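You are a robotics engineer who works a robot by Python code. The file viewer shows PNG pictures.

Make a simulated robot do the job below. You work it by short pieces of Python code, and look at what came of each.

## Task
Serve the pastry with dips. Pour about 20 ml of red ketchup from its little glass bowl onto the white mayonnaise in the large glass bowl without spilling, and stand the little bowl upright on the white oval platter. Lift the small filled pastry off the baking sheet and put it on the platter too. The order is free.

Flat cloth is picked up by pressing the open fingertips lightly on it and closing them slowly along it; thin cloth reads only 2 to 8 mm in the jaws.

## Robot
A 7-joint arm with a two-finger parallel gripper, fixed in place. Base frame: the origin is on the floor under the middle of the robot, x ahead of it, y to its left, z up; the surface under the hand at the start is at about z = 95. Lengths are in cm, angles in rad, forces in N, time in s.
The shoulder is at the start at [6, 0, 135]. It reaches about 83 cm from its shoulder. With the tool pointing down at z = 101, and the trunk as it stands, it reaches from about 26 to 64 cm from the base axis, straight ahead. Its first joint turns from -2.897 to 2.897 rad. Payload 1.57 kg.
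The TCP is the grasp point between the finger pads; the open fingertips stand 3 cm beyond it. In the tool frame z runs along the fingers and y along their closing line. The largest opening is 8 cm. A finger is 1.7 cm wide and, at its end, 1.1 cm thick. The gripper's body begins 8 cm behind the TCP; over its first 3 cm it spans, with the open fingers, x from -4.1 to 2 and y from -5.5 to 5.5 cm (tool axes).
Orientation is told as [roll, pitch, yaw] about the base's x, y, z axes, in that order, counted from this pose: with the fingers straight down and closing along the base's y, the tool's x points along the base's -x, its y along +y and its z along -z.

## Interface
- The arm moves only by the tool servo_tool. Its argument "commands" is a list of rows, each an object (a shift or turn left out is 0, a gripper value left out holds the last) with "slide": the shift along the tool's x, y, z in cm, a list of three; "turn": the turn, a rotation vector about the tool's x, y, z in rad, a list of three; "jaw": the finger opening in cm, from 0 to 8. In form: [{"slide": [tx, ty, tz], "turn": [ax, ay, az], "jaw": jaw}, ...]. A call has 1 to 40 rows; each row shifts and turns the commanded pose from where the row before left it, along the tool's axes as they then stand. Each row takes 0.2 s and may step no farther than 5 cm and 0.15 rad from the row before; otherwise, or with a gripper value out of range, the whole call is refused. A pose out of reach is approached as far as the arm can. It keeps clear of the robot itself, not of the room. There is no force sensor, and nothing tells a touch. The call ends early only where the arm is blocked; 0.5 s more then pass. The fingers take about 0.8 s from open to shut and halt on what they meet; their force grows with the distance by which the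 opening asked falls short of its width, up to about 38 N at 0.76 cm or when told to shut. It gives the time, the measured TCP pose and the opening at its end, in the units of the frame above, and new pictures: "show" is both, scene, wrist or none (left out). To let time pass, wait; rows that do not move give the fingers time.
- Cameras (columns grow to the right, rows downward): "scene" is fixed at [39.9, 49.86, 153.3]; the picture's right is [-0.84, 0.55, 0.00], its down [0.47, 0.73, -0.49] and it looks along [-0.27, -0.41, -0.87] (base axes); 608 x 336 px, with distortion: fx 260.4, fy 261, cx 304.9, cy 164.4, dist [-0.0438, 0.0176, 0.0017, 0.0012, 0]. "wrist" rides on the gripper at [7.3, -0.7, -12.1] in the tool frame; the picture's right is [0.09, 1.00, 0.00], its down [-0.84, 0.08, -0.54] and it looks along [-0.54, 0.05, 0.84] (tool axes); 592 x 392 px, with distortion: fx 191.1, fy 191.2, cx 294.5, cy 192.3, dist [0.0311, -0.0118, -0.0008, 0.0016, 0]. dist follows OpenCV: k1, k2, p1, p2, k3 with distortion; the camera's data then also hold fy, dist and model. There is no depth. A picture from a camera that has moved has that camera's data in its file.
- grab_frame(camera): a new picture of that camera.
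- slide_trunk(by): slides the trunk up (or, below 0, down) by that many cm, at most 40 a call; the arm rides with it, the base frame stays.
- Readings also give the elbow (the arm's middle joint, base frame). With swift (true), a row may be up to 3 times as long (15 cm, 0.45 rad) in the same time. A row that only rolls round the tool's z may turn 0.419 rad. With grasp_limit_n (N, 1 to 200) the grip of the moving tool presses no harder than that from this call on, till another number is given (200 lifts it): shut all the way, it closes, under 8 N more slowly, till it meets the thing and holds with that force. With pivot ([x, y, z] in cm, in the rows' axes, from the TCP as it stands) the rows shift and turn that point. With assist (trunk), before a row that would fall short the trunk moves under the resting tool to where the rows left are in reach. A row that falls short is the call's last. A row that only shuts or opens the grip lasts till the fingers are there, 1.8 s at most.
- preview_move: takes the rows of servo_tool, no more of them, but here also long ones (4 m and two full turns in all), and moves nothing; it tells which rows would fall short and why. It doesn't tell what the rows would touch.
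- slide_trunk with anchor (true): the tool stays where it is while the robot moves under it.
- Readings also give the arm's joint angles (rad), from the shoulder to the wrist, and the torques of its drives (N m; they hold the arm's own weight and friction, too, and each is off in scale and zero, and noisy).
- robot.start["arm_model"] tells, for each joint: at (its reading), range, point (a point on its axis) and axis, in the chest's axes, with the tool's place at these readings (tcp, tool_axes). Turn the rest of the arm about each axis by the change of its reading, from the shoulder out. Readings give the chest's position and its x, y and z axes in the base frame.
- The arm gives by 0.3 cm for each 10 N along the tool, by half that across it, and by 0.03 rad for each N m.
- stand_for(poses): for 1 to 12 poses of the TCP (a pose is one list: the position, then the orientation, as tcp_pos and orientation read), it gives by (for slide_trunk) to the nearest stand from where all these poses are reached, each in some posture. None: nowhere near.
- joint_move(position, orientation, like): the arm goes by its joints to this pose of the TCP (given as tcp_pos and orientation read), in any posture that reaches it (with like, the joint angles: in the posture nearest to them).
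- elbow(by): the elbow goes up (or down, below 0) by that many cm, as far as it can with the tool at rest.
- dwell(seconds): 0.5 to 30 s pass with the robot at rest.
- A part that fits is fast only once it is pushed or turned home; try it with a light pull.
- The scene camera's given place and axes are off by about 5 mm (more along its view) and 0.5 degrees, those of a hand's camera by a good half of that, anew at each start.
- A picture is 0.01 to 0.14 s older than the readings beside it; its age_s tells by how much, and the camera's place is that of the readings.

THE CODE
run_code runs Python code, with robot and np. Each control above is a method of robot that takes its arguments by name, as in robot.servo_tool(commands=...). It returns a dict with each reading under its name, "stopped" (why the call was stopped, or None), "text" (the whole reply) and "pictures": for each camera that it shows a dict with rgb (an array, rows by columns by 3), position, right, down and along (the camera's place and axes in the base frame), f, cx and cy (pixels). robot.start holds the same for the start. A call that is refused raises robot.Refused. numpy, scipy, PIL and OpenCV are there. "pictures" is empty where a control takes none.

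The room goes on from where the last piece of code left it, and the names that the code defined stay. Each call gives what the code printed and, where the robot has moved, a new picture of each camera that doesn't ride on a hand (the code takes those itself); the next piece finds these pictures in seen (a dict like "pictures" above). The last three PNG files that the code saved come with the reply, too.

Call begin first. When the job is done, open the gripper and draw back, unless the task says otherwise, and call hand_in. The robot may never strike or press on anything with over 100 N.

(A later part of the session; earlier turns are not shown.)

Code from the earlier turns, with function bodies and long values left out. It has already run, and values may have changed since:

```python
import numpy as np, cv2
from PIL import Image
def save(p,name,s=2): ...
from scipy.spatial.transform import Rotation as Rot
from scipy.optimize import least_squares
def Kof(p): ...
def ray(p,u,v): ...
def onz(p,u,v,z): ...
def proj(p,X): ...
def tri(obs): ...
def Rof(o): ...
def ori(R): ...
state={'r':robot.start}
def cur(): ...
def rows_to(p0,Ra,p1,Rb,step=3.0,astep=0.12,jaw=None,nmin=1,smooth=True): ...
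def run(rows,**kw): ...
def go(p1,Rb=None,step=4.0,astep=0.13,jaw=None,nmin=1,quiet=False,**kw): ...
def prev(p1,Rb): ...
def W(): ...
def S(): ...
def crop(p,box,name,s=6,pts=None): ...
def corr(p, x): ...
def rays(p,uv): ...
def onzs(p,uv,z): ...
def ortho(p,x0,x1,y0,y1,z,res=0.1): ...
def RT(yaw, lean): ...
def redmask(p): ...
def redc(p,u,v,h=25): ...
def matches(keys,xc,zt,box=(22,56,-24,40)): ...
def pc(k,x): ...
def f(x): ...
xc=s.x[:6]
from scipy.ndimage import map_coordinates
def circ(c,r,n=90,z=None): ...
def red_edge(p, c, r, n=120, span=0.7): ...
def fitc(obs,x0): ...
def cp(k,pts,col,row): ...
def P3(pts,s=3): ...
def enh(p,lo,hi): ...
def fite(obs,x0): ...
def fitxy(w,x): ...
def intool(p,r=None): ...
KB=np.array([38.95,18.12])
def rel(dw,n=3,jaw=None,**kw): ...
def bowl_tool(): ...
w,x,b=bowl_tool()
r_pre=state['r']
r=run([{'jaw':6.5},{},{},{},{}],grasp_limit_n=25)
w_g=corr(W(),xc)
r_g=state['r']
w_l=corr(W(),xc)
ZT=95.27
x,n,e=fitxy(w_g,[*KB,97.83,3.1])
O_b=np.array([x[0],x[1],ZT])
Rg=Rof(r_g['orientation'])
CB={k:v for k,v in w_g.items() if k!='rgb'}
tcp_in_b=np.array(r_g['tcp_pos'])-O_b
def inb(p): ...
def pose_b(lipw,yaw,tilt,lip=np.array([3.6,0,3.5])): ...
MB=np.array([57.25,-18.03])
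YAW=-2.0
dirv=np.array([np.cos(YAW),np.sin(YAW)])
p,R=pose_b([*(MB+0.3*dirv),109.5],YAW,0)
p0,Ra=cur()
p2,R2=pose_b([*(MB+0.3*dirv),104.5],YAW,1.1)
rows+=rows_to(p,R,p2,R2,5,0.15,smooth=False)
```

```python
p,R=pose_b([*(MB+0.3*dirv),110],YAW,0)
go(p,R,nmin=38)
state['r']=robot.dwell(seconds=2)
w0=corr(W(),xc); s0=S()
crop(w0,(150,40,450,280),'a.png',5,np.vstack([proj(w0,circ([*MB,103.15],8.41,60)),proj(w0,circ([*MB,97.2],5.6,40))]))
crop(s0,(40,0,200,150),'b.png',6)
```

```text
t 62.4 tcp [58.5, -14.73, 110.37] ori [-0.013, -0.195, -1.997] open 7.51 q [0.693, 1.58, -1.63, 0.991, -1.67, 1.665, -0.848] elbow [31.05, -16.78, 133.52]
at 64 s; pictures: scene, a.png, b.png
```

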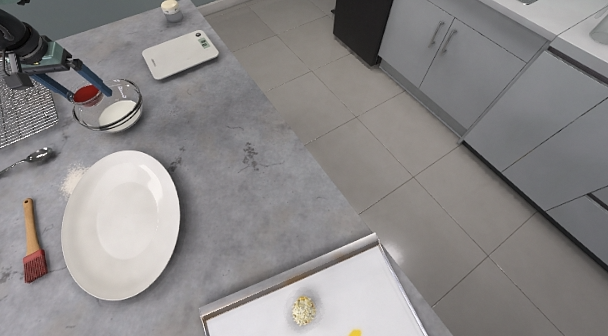

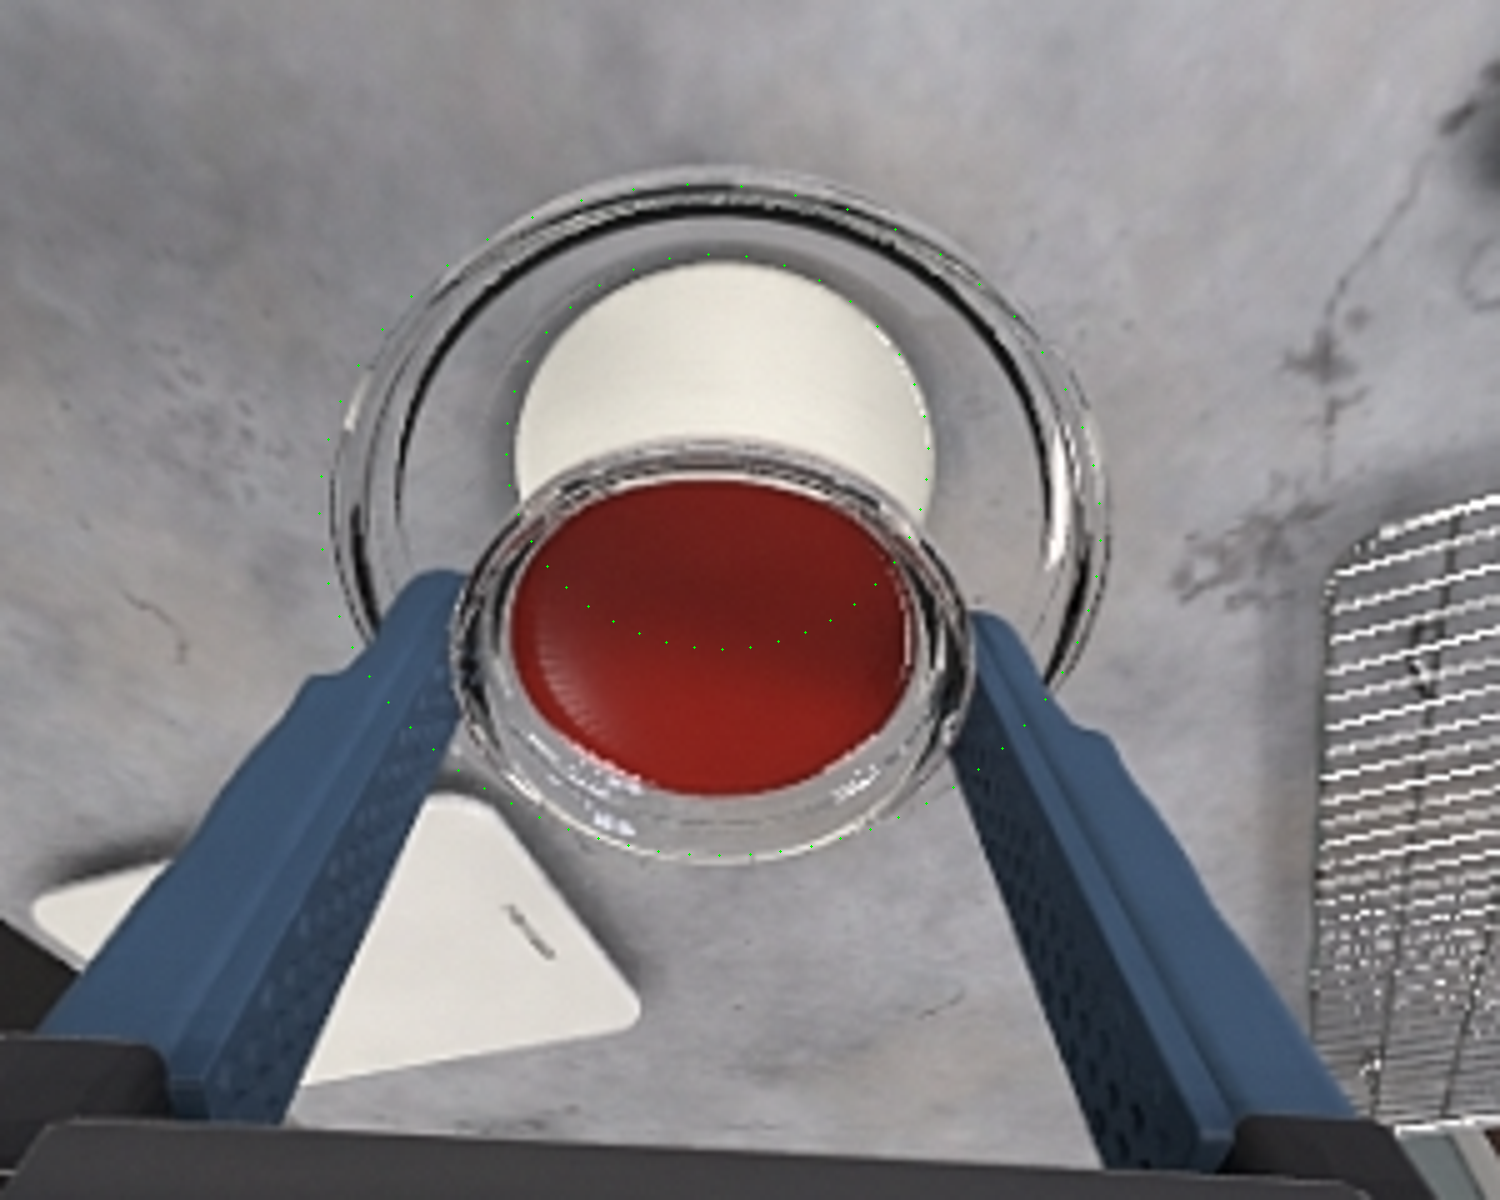

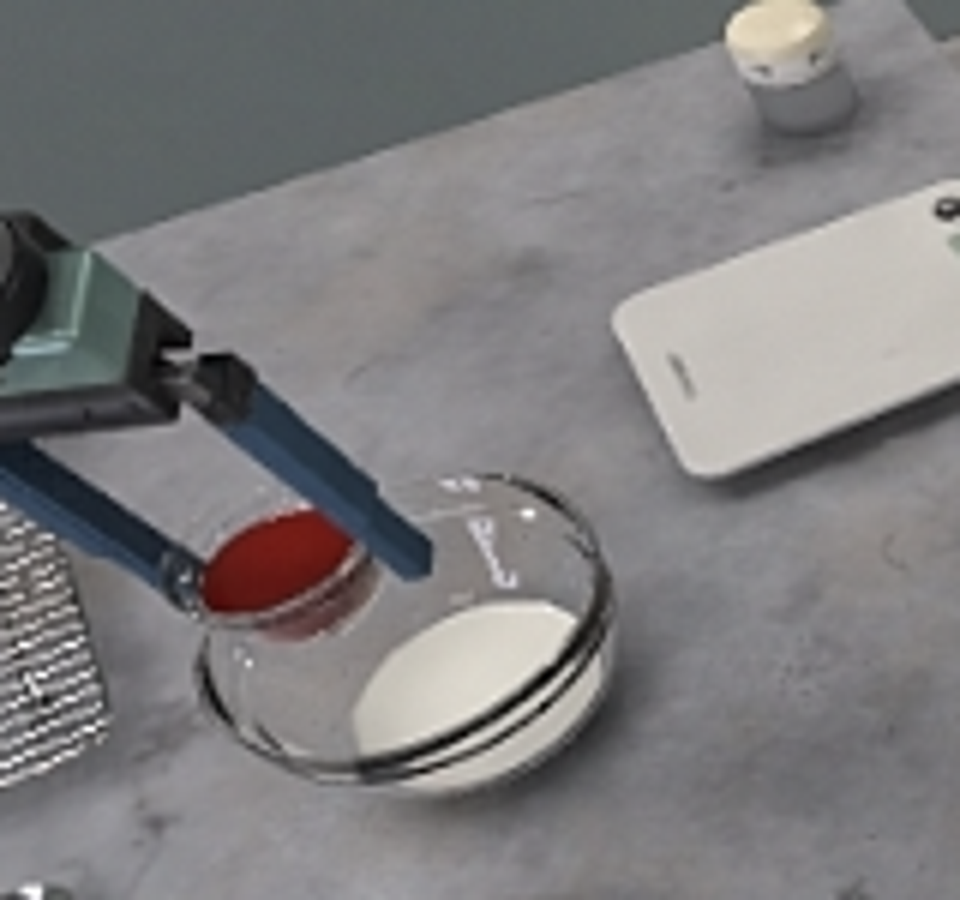

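```python
def edge_b(p,c,z,r,span=0.5,amax=1.9):
    q=inb(p); uv=red_edge(q,[c[0],c[1],z],r,n=180,span=span)
    P=onzs(q,uv,z); a=np.arctan2(P[:,1]-c[1],P[:,0]-c[0])
    return uv[np.abs(a)<amax]
cb=np.zeros(2)
for it in range(3):
    Ps=np.vstack([onzs(CB,edge_b(p,cb,2.56,3.1),2.56)[:,:2] for p in (w_g,w_l,w0)])
    s=least_squares(lambda y:np.r_[np.hypot(*(Ps-y[:2]).T)-y[2]],[0,0,3.1],loss='soft_l1',f_scale=0.02); cb=s.x[:2]
print(np.round(s.x*100)/100,np.std(s.fun),len(Ps))
def level(p,z=2.56,r=3.1,amax=1.9):
    for it in range(4):
        uv=edge_b(p,cb,z,r,amax=amax)
        s=least_squares(lambda y:np.hypot(*(onzs(CB,uv,y[0])[:,:2]-cb).T)-y[1],[z,r],loss='soft_l1',f_scale=0.02); z,r=s.x
    return round(z,3),round(r,3),len(uv),round(float(np.std(s.fun)),3)
for p in (w_g,w_l,w0): print(level(p))
def ptilt(t): return pose_b([*(MB+0.3*dirv),109-5*t],YAW,t)
def tilt_rows(t0,t1,n):
    s=np.linspace(0,1,n+1); s=3*s**2-2*s**3; rows=[]
    ts=t0+(t1-t0)*s
    for a,b in zip(ts[:-1],ts[1:]):
        pa,Ra=ptilt(a);pb,Rb=ptilt(b)
        rows.append({'slide':(Ra.T@(pb-pa)).tolist(),'turn':Rot.from_matrix(Ra.T@Rb).as_rotvec().tolist()})
    return rows
go(*ptilt(0),nmin=4)
w0b=W(); print('ref',level(w0b))
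fr=[]
run(tilt_rows(0,0.22,6)); fr.append((state['r']['time'],W(),S()))
run(tilt_rows(0.22,0.38,5)); fr.append((state['r']['time'],W(),S())); print(state['r']['orientation'],state['r']['tcp_pos'])
for i in range(2):
    state['r']=robot.dwell(seconds=1.0); fr.append((state['r']['time'],W(),S()))
run(tilt_rows(0.38,0,8)); fr.append((state['r']['time'],W(),S()))
state['r']=robot.dwell(seconds=3.0); fr.append((state['r']['time'],W(),S()))
def sheet(fr):
    a=[crop(f[1],(205,60,385,240),None,3) for f in fr]; b=[crop(f[2],(60,60,150,150),None,6) for f in fr]
    while len(a)%3: a.append(a[0]*0); b.append(b[0]*0)
    Image.fromarray(np.vstack([np.hstack(a[i:i+3]) for i in range(0,len(a),3)])).save('a.png')
    Image.fromarray(np.vstack([np.hstack(b[i:i+3]) for i in range(0,len(b),3)])).save('b.png')
    print([f[0] for f in fr])
sheet(fr); fr1=fr
print(level(fr[-2][1],2.45,3.05),level(fr[-1][1],2.45,3.05))
```

```text
[-0.01 -0.01  3.08] 0.027359330991246076 260
(np.float64(2.565), np.float64(3.06), 85, 0.019)
(np.float64(2.573), np.float64(3.052), 85, 0.02)
(np.float64(2.592), np.float64(3.087), 86, 0.02)
t 65.5 tcp [58.66, -14.94, 109.56] ori [-0.002, -0.197, -2.001] open 7.51 q [0.693, 1.567, -1.639, 0.988, -1.682, 1.644, -0.848] elbow [30.97, -16.76, 133.34]
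ref (np.float64(2.582), np.float64(3.093), 100, 0.029)
[-0.001, 0.181, -2.001] [58.62, -15.44, 109.01]
[67.1, 68.3, 69.3, 70.4, 72.3, 75.3]
(np.float64(2.55), np.float64(3.103), 21, 0.028) (np.float64(2.672), np.float64(3.061), 30, 0.047)
at 75 s; pictures: scene, a.png, b.png
```

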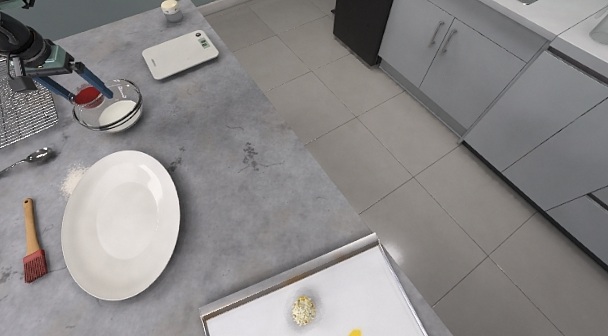

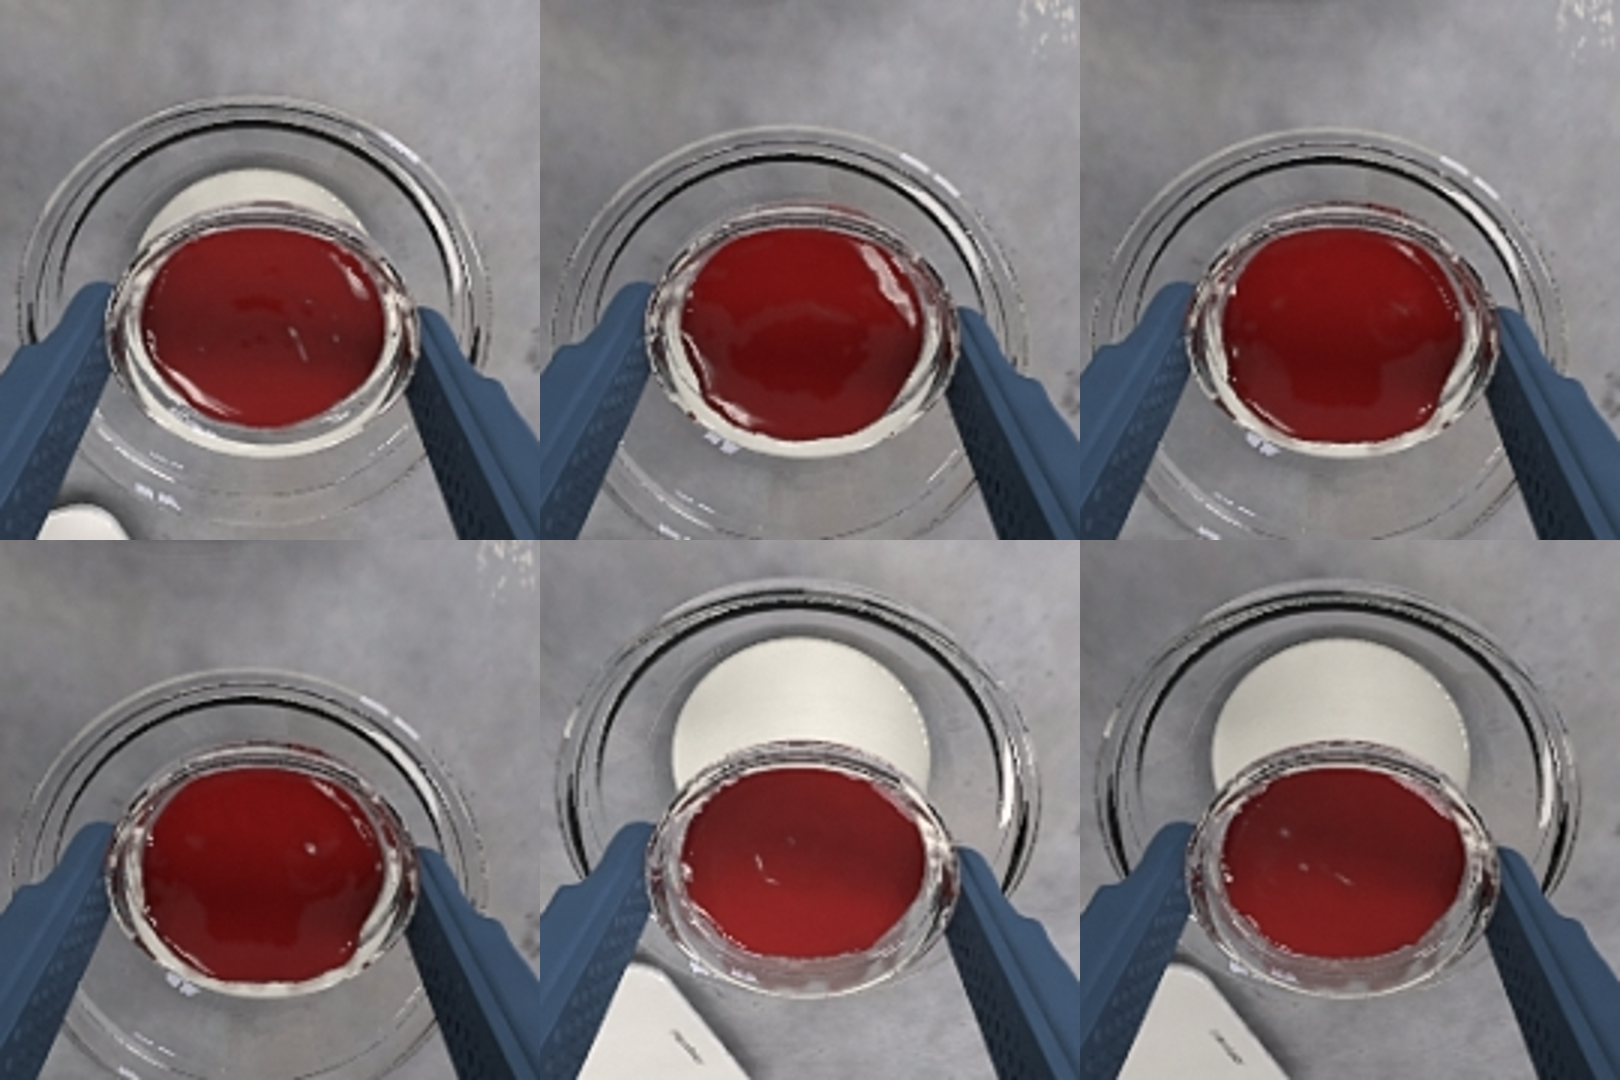

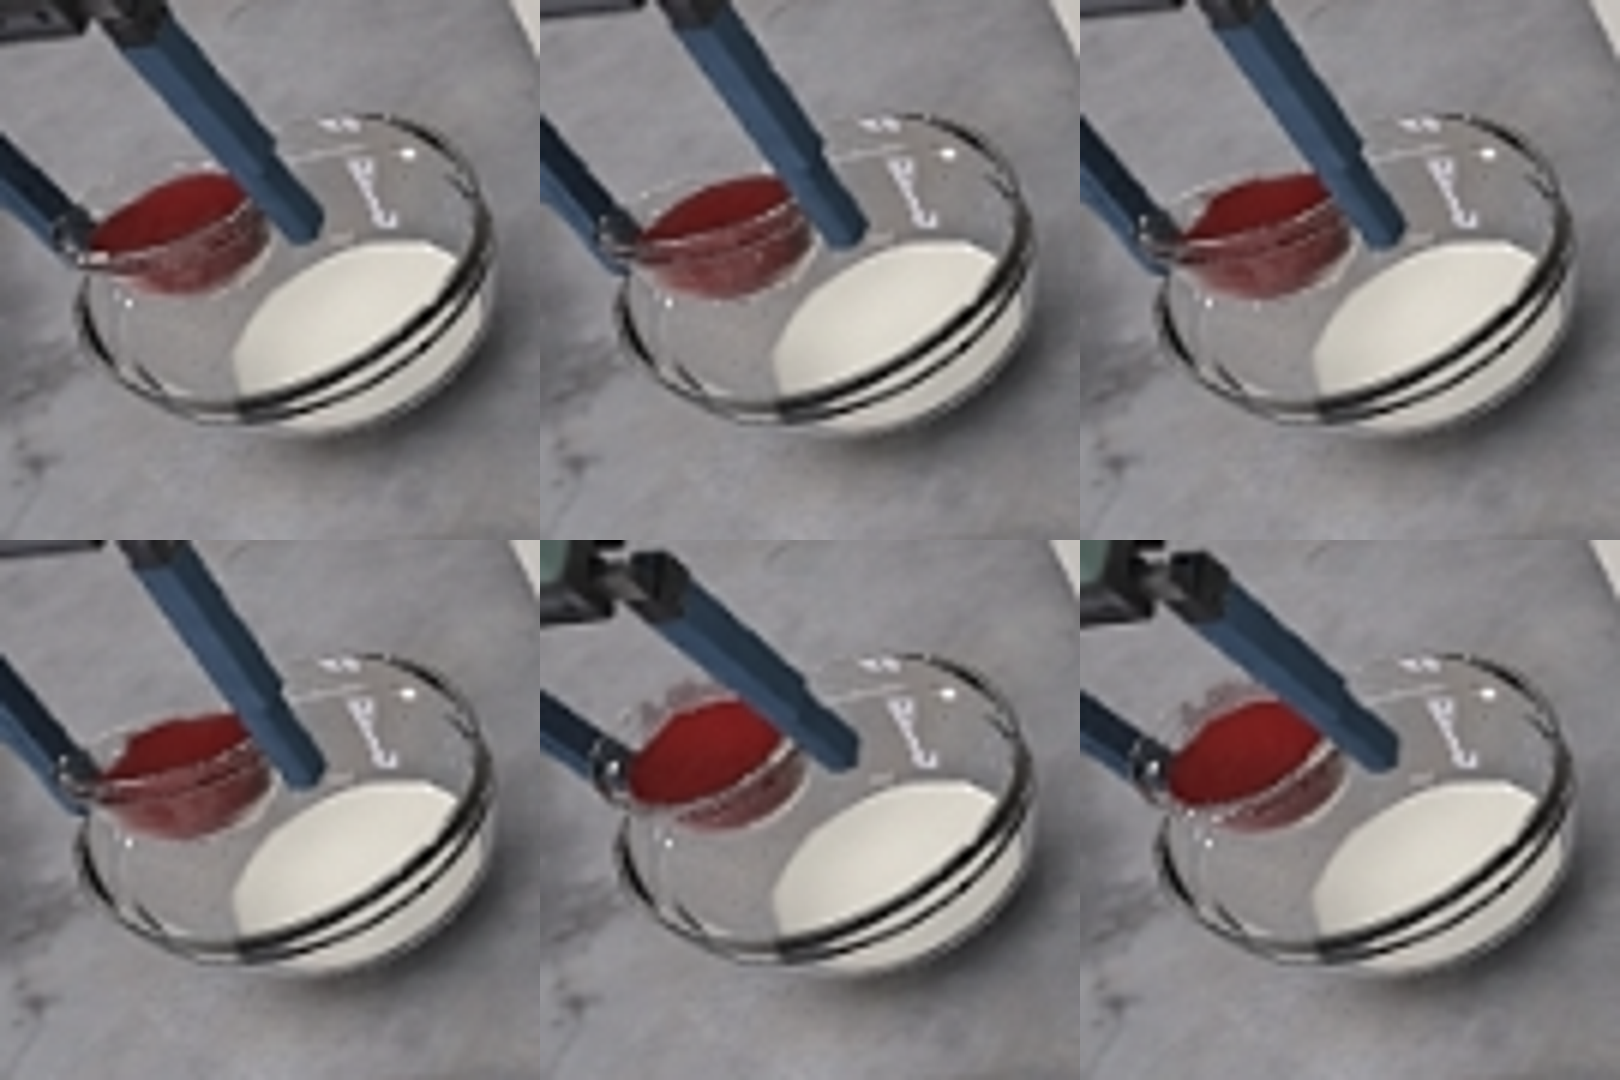

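```python
wa=W(); state['r']=robot.dwell(seconds=10); wb=W()
ims=[crop(p,(230,115,360,225),None,7) for p in (w0b,fr1[3][1],wa,wb)]
Image.fromarray(np.vstack([np.hstack(ims[:2]),np.hstack(ims[2:])])).save('a.png')
print(level(wb,2.5,3.05))
```

```text
(np.float64(2.639), np.float64(3.066), 24, 0.036)
at 85 s; pictures: scene, a.png
```

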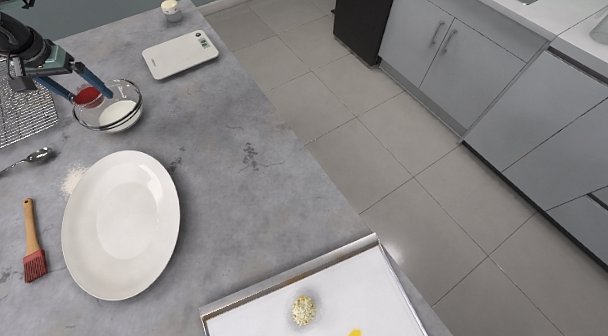

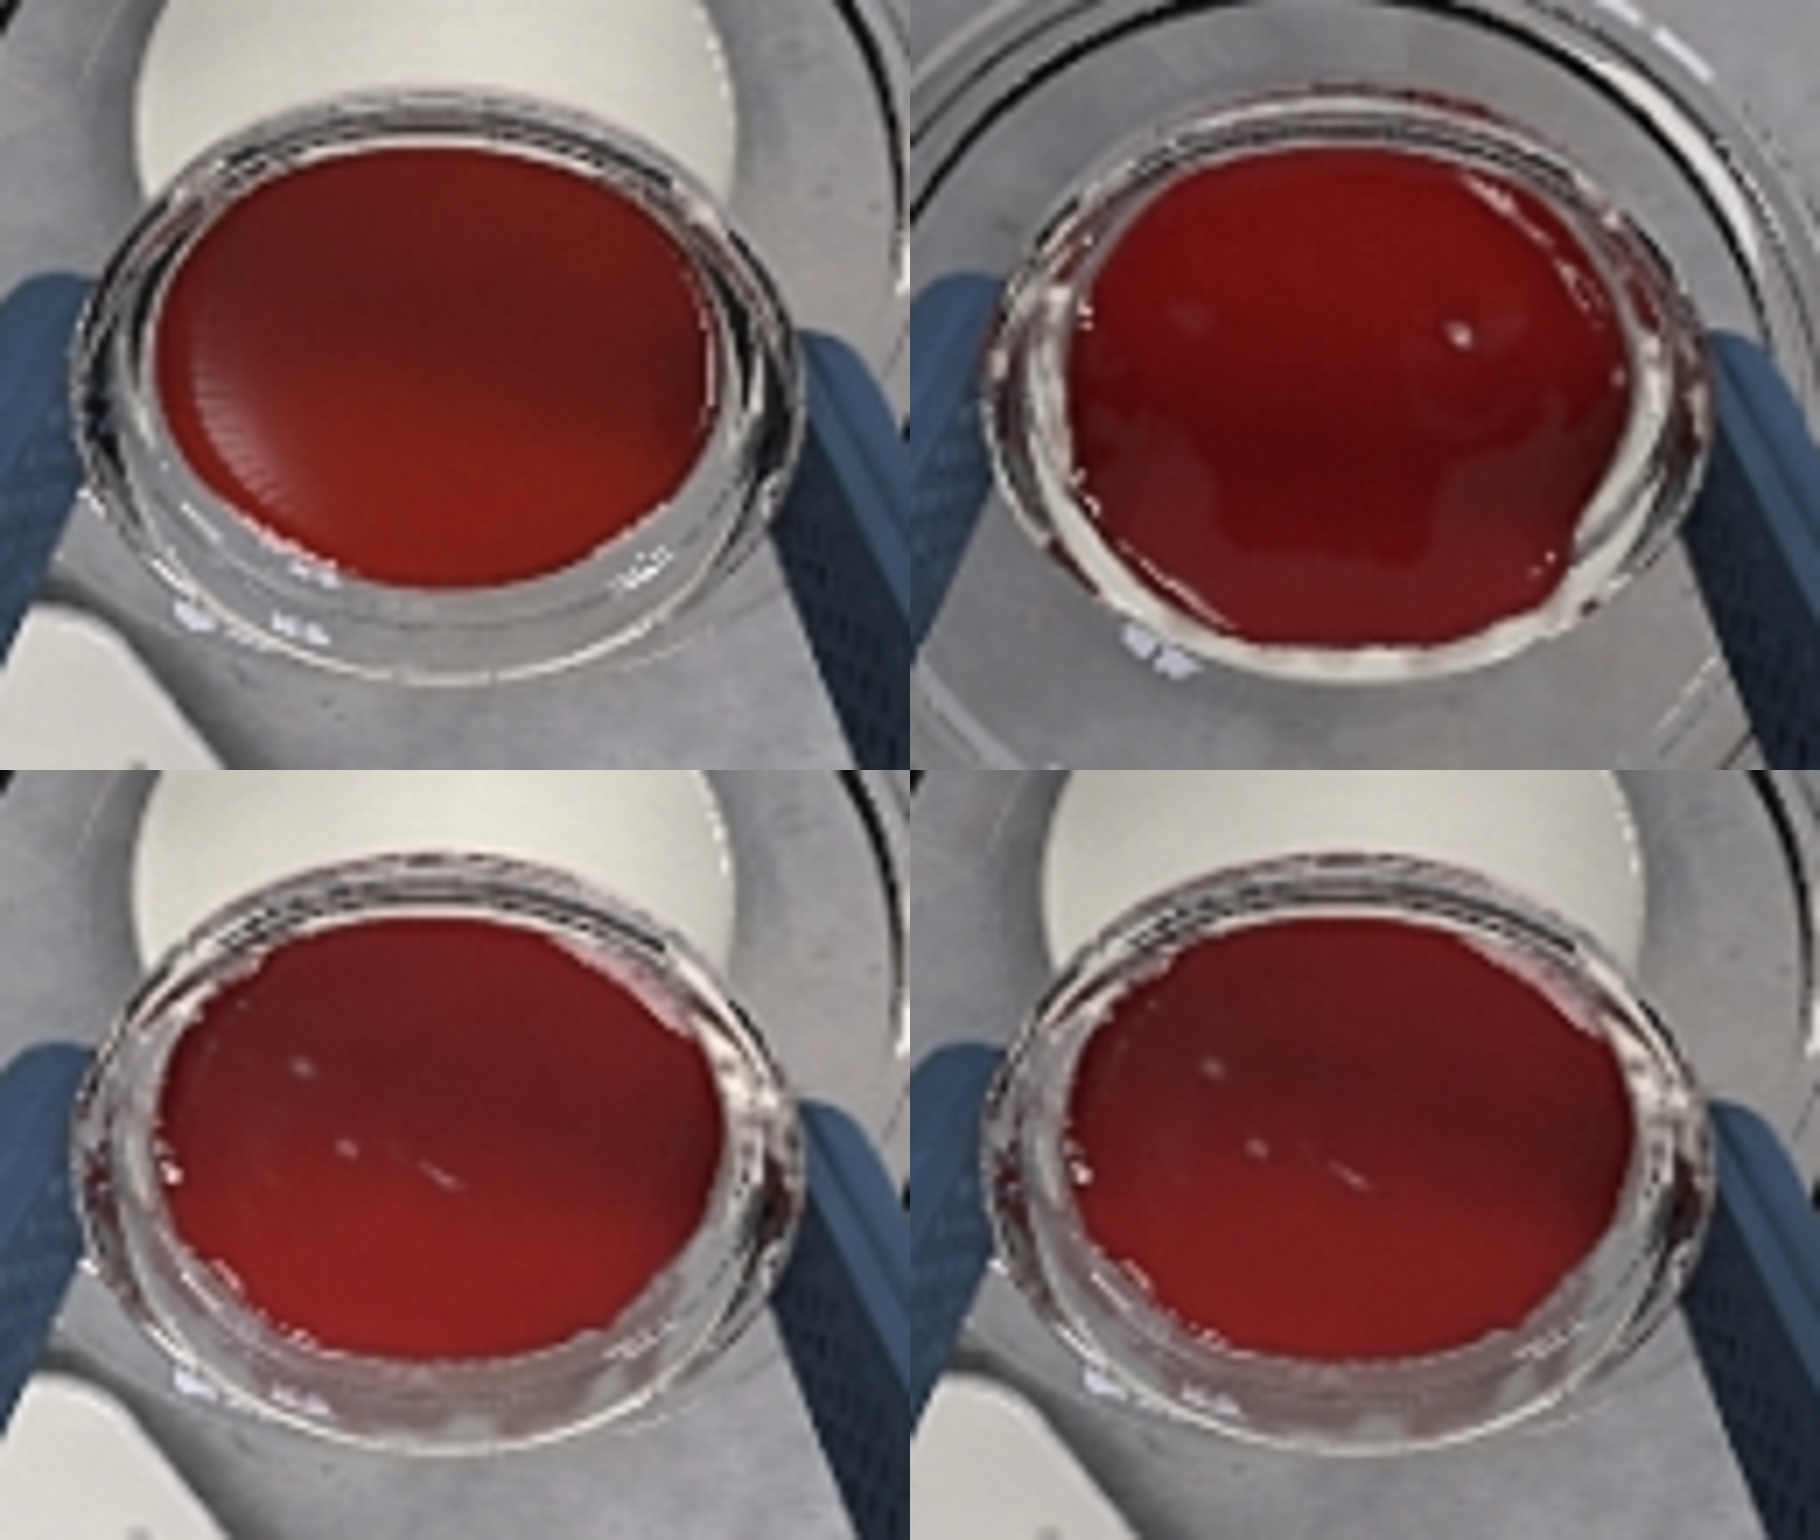

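```python
def edge2(p,z,r,amax=1.9,span=0.8,n=120):
    im=p['rgb'].astype(float); Gc=im[...,1]; Rc=im[...,0]
    rs=np.linspace(r-span,r+span,81); pts=[]
    for th in np.linspace(-amax,amax,n):
        uv=proj(CB,np.stack([cb[0]+rs*np.cos(th),cb[1]+rs*np.sin(th),np.full(len(rs),z)],1))
        g=map_coordinates(Gc,[uv[:,1],uv[:,0]],order=1)
        j=np.nonzero(g>68)[0]
        if len(j)==0 or j[0]<3: continue
        j=j[0]
        if g[j:j+12].max()>185: continue
        t=(68-g[j-1])/(g[j]-g[j-1]); pts.append(uv[j-1]+t*(uv[j]-uv[j-1]))
    return np.array(pts)
def level2(p,z=2.56,r=3.1,amax=1.8):
    for it in range(4):
        uv=edge2(p,z,r,amax)
        s=least_squares(lambda y:np.hypot(*(onzs(CB,uv,y[0])[:,:2]-cb).T)-y[1],[z,r],loss='soft_l1',f_scale=0.04); z,r=s.x
    return float(round(z,3)),float(round(r,3)),len(uv),round(float(np.std(s.fun)),3)
print([level2(p) for p in (w0,w0b,wa,wb)])
def pour(t1,holds,t_mid=0.38):
    fr=[]
    def snap(): fr.append((state['r']['time'],W(),S()))
    run(tilt_rows(0,t1,10)); snap(); print(state['r']['orientation'],state['r']['tcp_pos'],state['r']['opening'])
    for h in holds:
        state['r']=robot.dwell(seconds=h); snap()
    run(tilt_rows(t1,0,8)); snap()
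    state['r']=robot.dwell(seconds=5.0); snap()
    sheet(fr); return fr
fr2=pour(0.52,[1,1,1])
print(level2(fr2[-1][1],2.3,3.0))
```

```text
[(2.564, 3.062, 106, 0.181), (2.59, 3.05, 101, 0.172), (2.667, 3.069, 119, 0.071), (2.68, 3.079, 120, 0.075)]
[-0.002, 0.319, -2.004] [58.42, -15.69, 108.71] 7.51
[87.7, 88.7, 89.7, 90.7, 92.6, 97.7]
(2.568, 3.082, 117, 0.157)
at 98 s; pictures: scene, a.png, b.png
```

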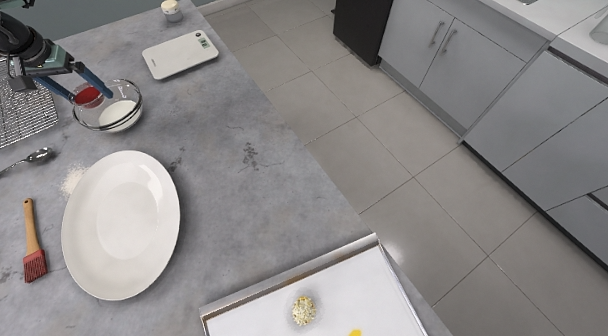

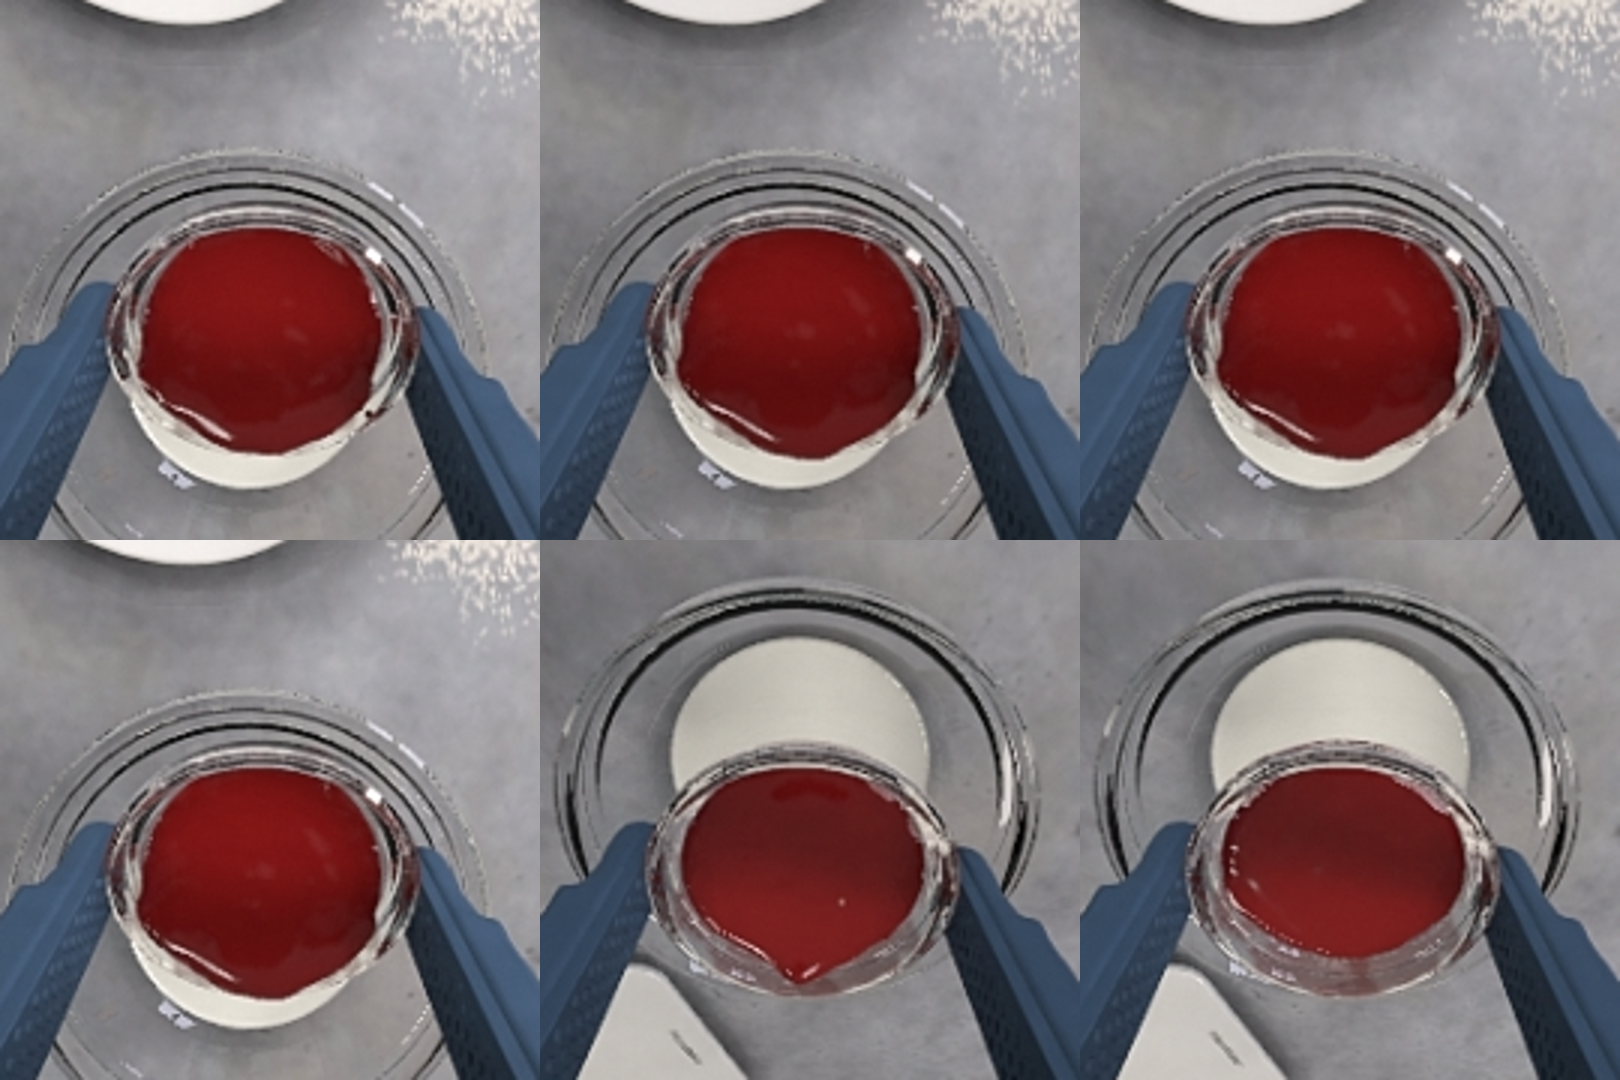

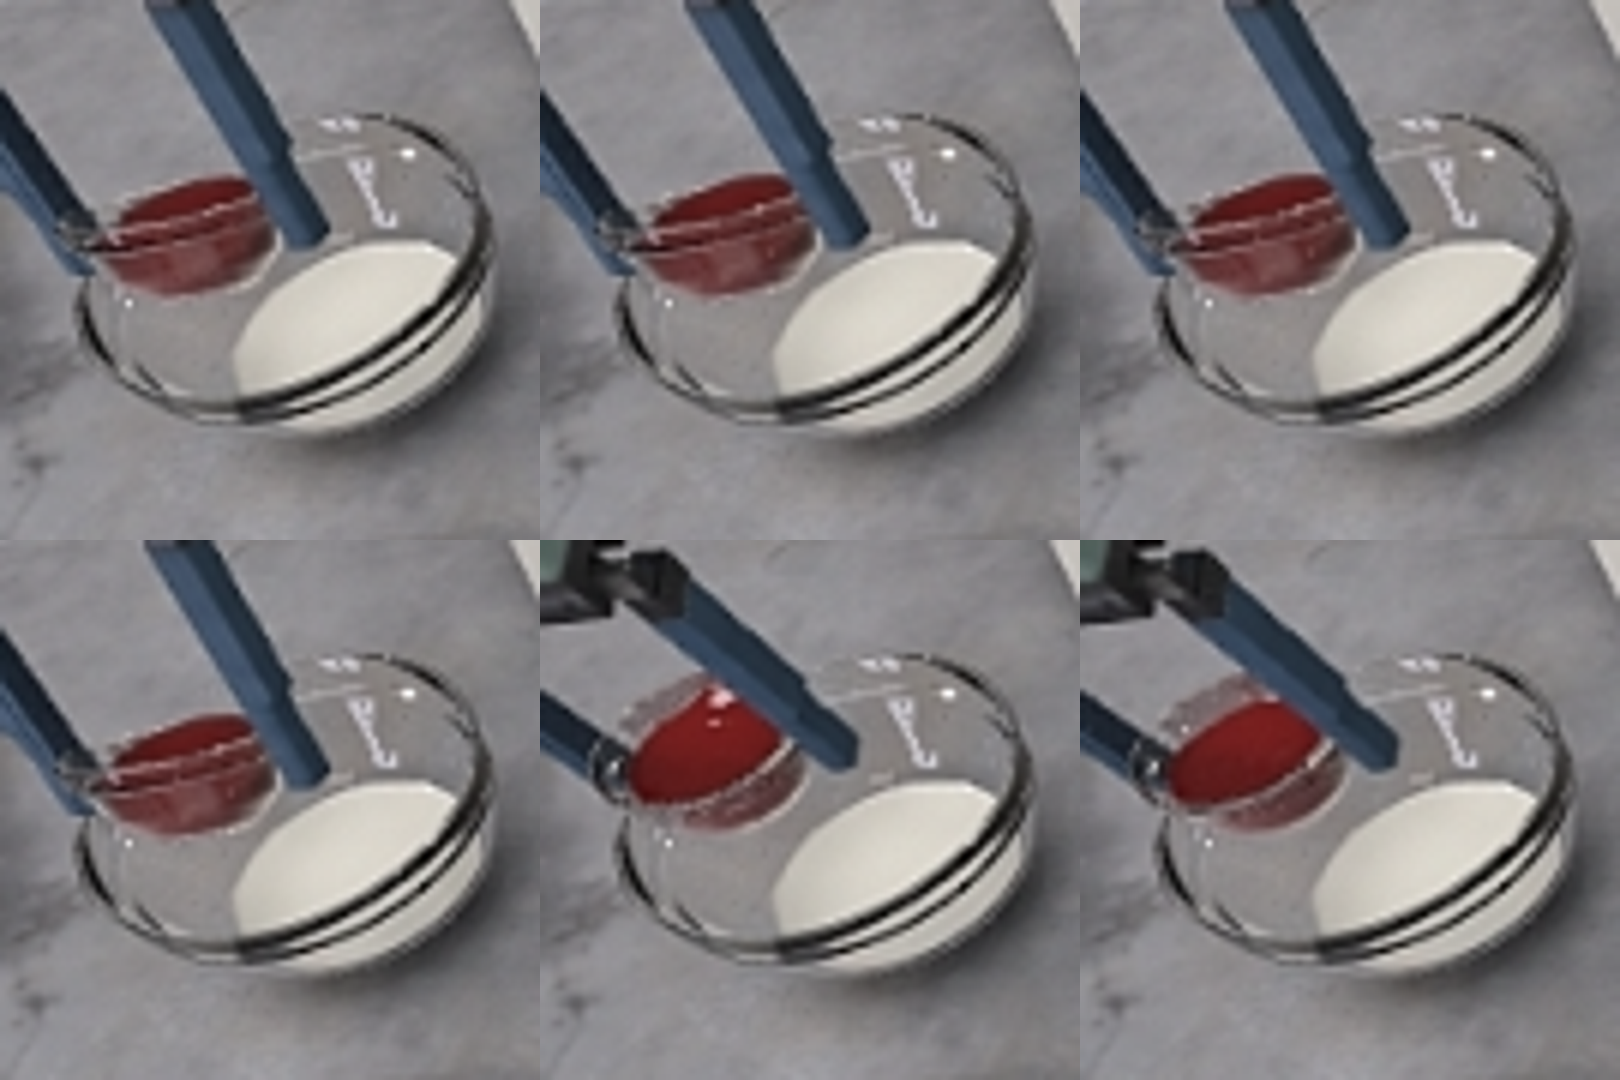

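```python
def edge2(p,z,r,amax=1.9,span=0.8,n=120):
    im=p['rgb'].astype(float); F=im[...,0]-1.9*im[...,1]
    rs=np.linspace(r-span,r+span,81); pts=[]
    for th in np.linspace(-amax,amax,n):
        uv=proj(CB,np.stack([cb[0]+rs*np.cos(th),cb[1]+rs*np.sin(th),np.full(len(rs),z)],1))
        g=map_coordinates(F,[uv[:,1],uv[:,0]],order=1); l=map_coordinates(im[...,1],[uv[:,1],uv[:,0]],order=1)
        j=np.nonzero(g<0)[0]
        if len(j)==0 or j[0]<3: continue
        j=j[0]
        if l[j:j+12].max()>185: continue
        t=g[j-1]/(g[j-1]-g[j]); pts.append(uv[j-1]+t*(uv[j]-uv[j-1]))
    return np.array(pts)
print([level2(p) for p in (w0,w0b,wa,wb,fr2[-1][1])])
fr3=pour(0.66,[0.7,0.7,0.7])
print(level2(fr3[-1][1],2.3,3.0))
```

```text
[(2.66, 2.963, 118, 0.216), (2.681, 2.949, 106, 0.203), (2.706, 3.029, 119, 0.067), (2.709, 3.029, 120, 0.07), (2.634, 3.0, 120, 0.167)]
[-0.003, 0.459, -2.002] [58.26, -16.12, 108.38] 7.51
[100.0, 100.7, 101.5, 102.2, 104.1, 109.1]
(3.017, 2.755, 119, 0.21)
at 109 s; pictures: scene, a.png, b.png
```

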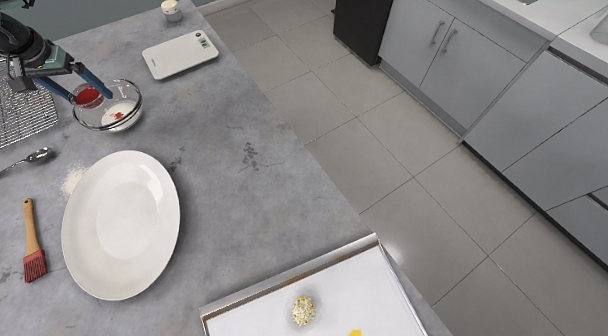

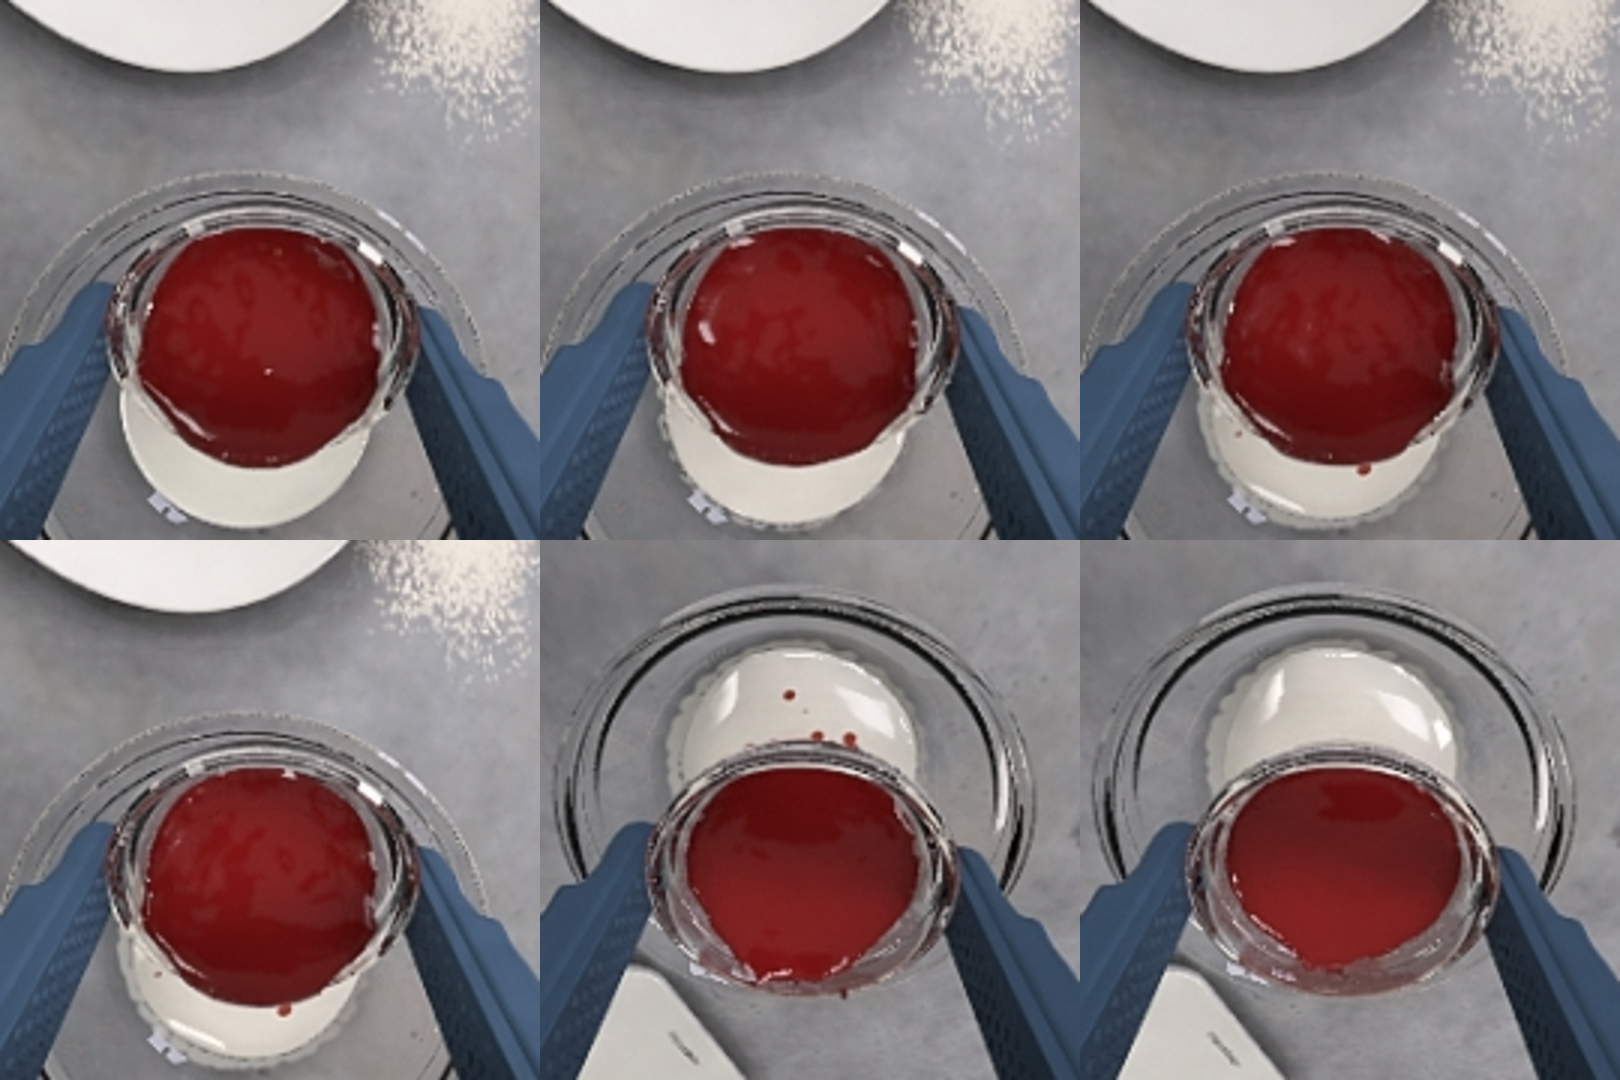

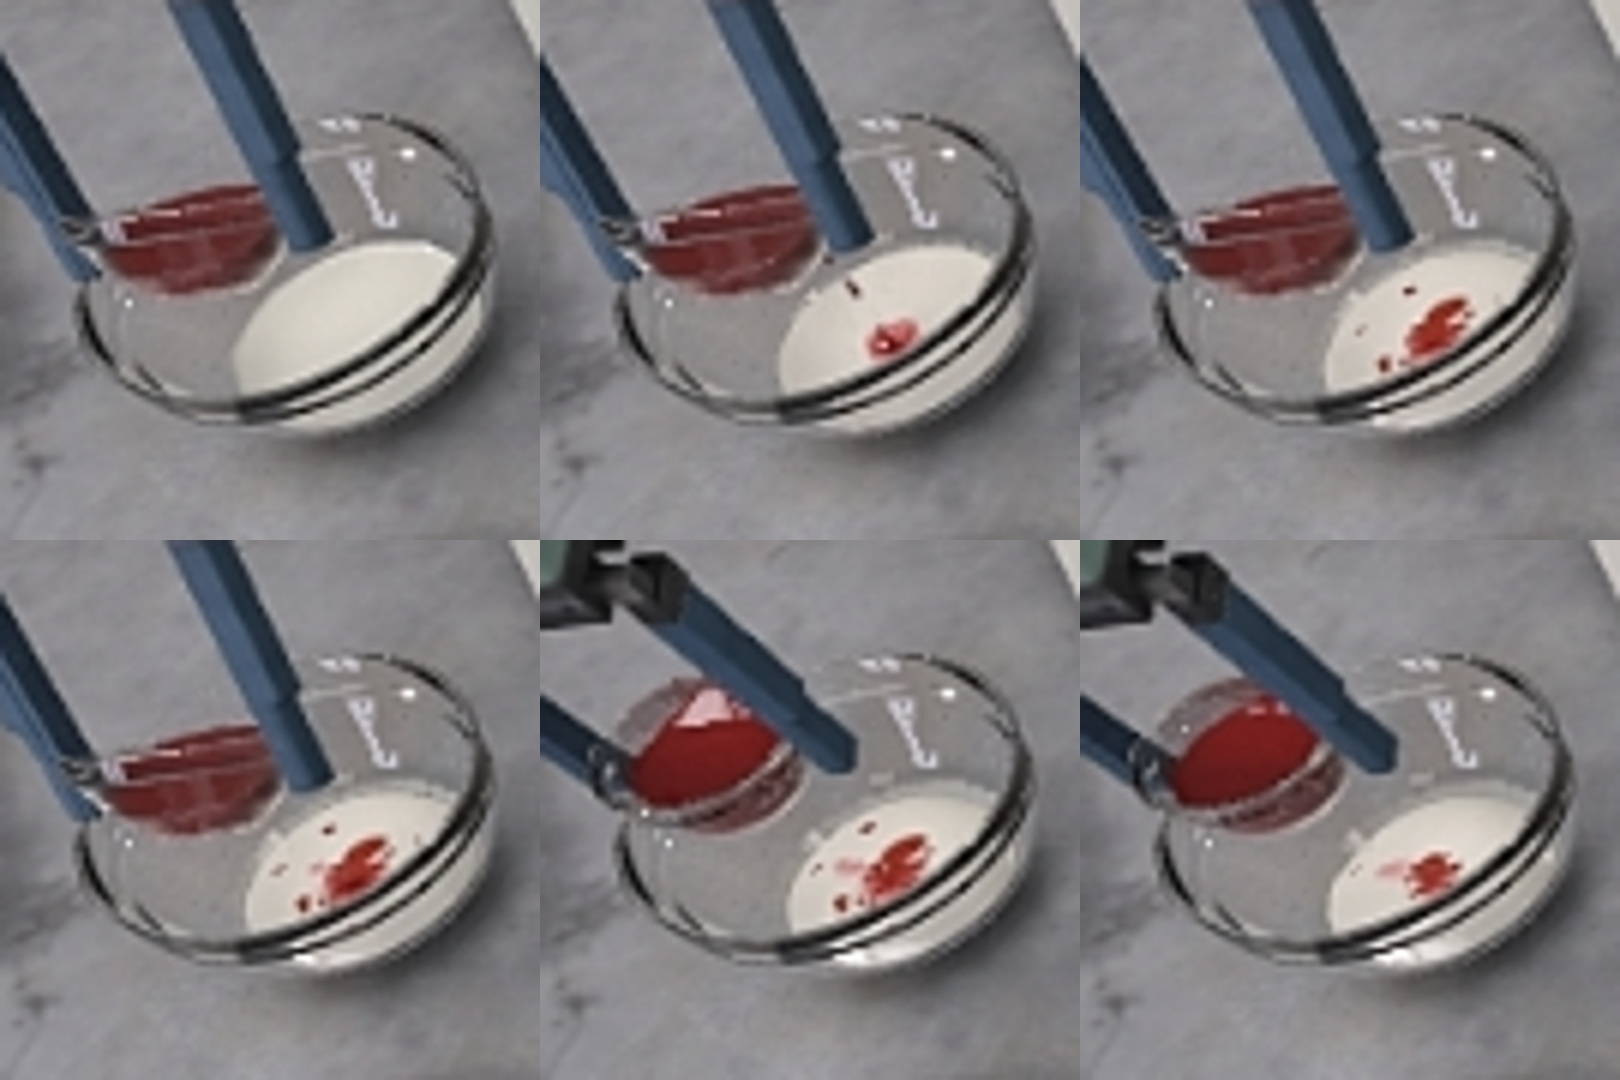

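```python
L=[fr3[-1][1]]
for i in range(2):
    state['r']=robot.dwell(seconds=10); L.append(W())
ims=[]
for p in [wb]+L:
    pts=np.vstack([proj(CB,circ([*cb,2.6],3.08,60)),proj(CB,circ([*cb,2.2],2.95,60))])
    ims.append(crop(p,(230,115,360,225),None,7,pts))
Image.fromarray(np.vstack([np.hstack(ims[:2]),np.hstack(ims[2:])])).save('a.png')
print([level2(p,2.4,3.0) for p in L])
crop(S(),(60,60,160,150),'b.png',9)
```

```text
[(3.031, 2.743, 119, 0.209), (3.021, 2.751, 119, 0.209), (2.979, 2.749, 119, 0.188)]
at 129 s; pictures: scene, a.png, b.png
```

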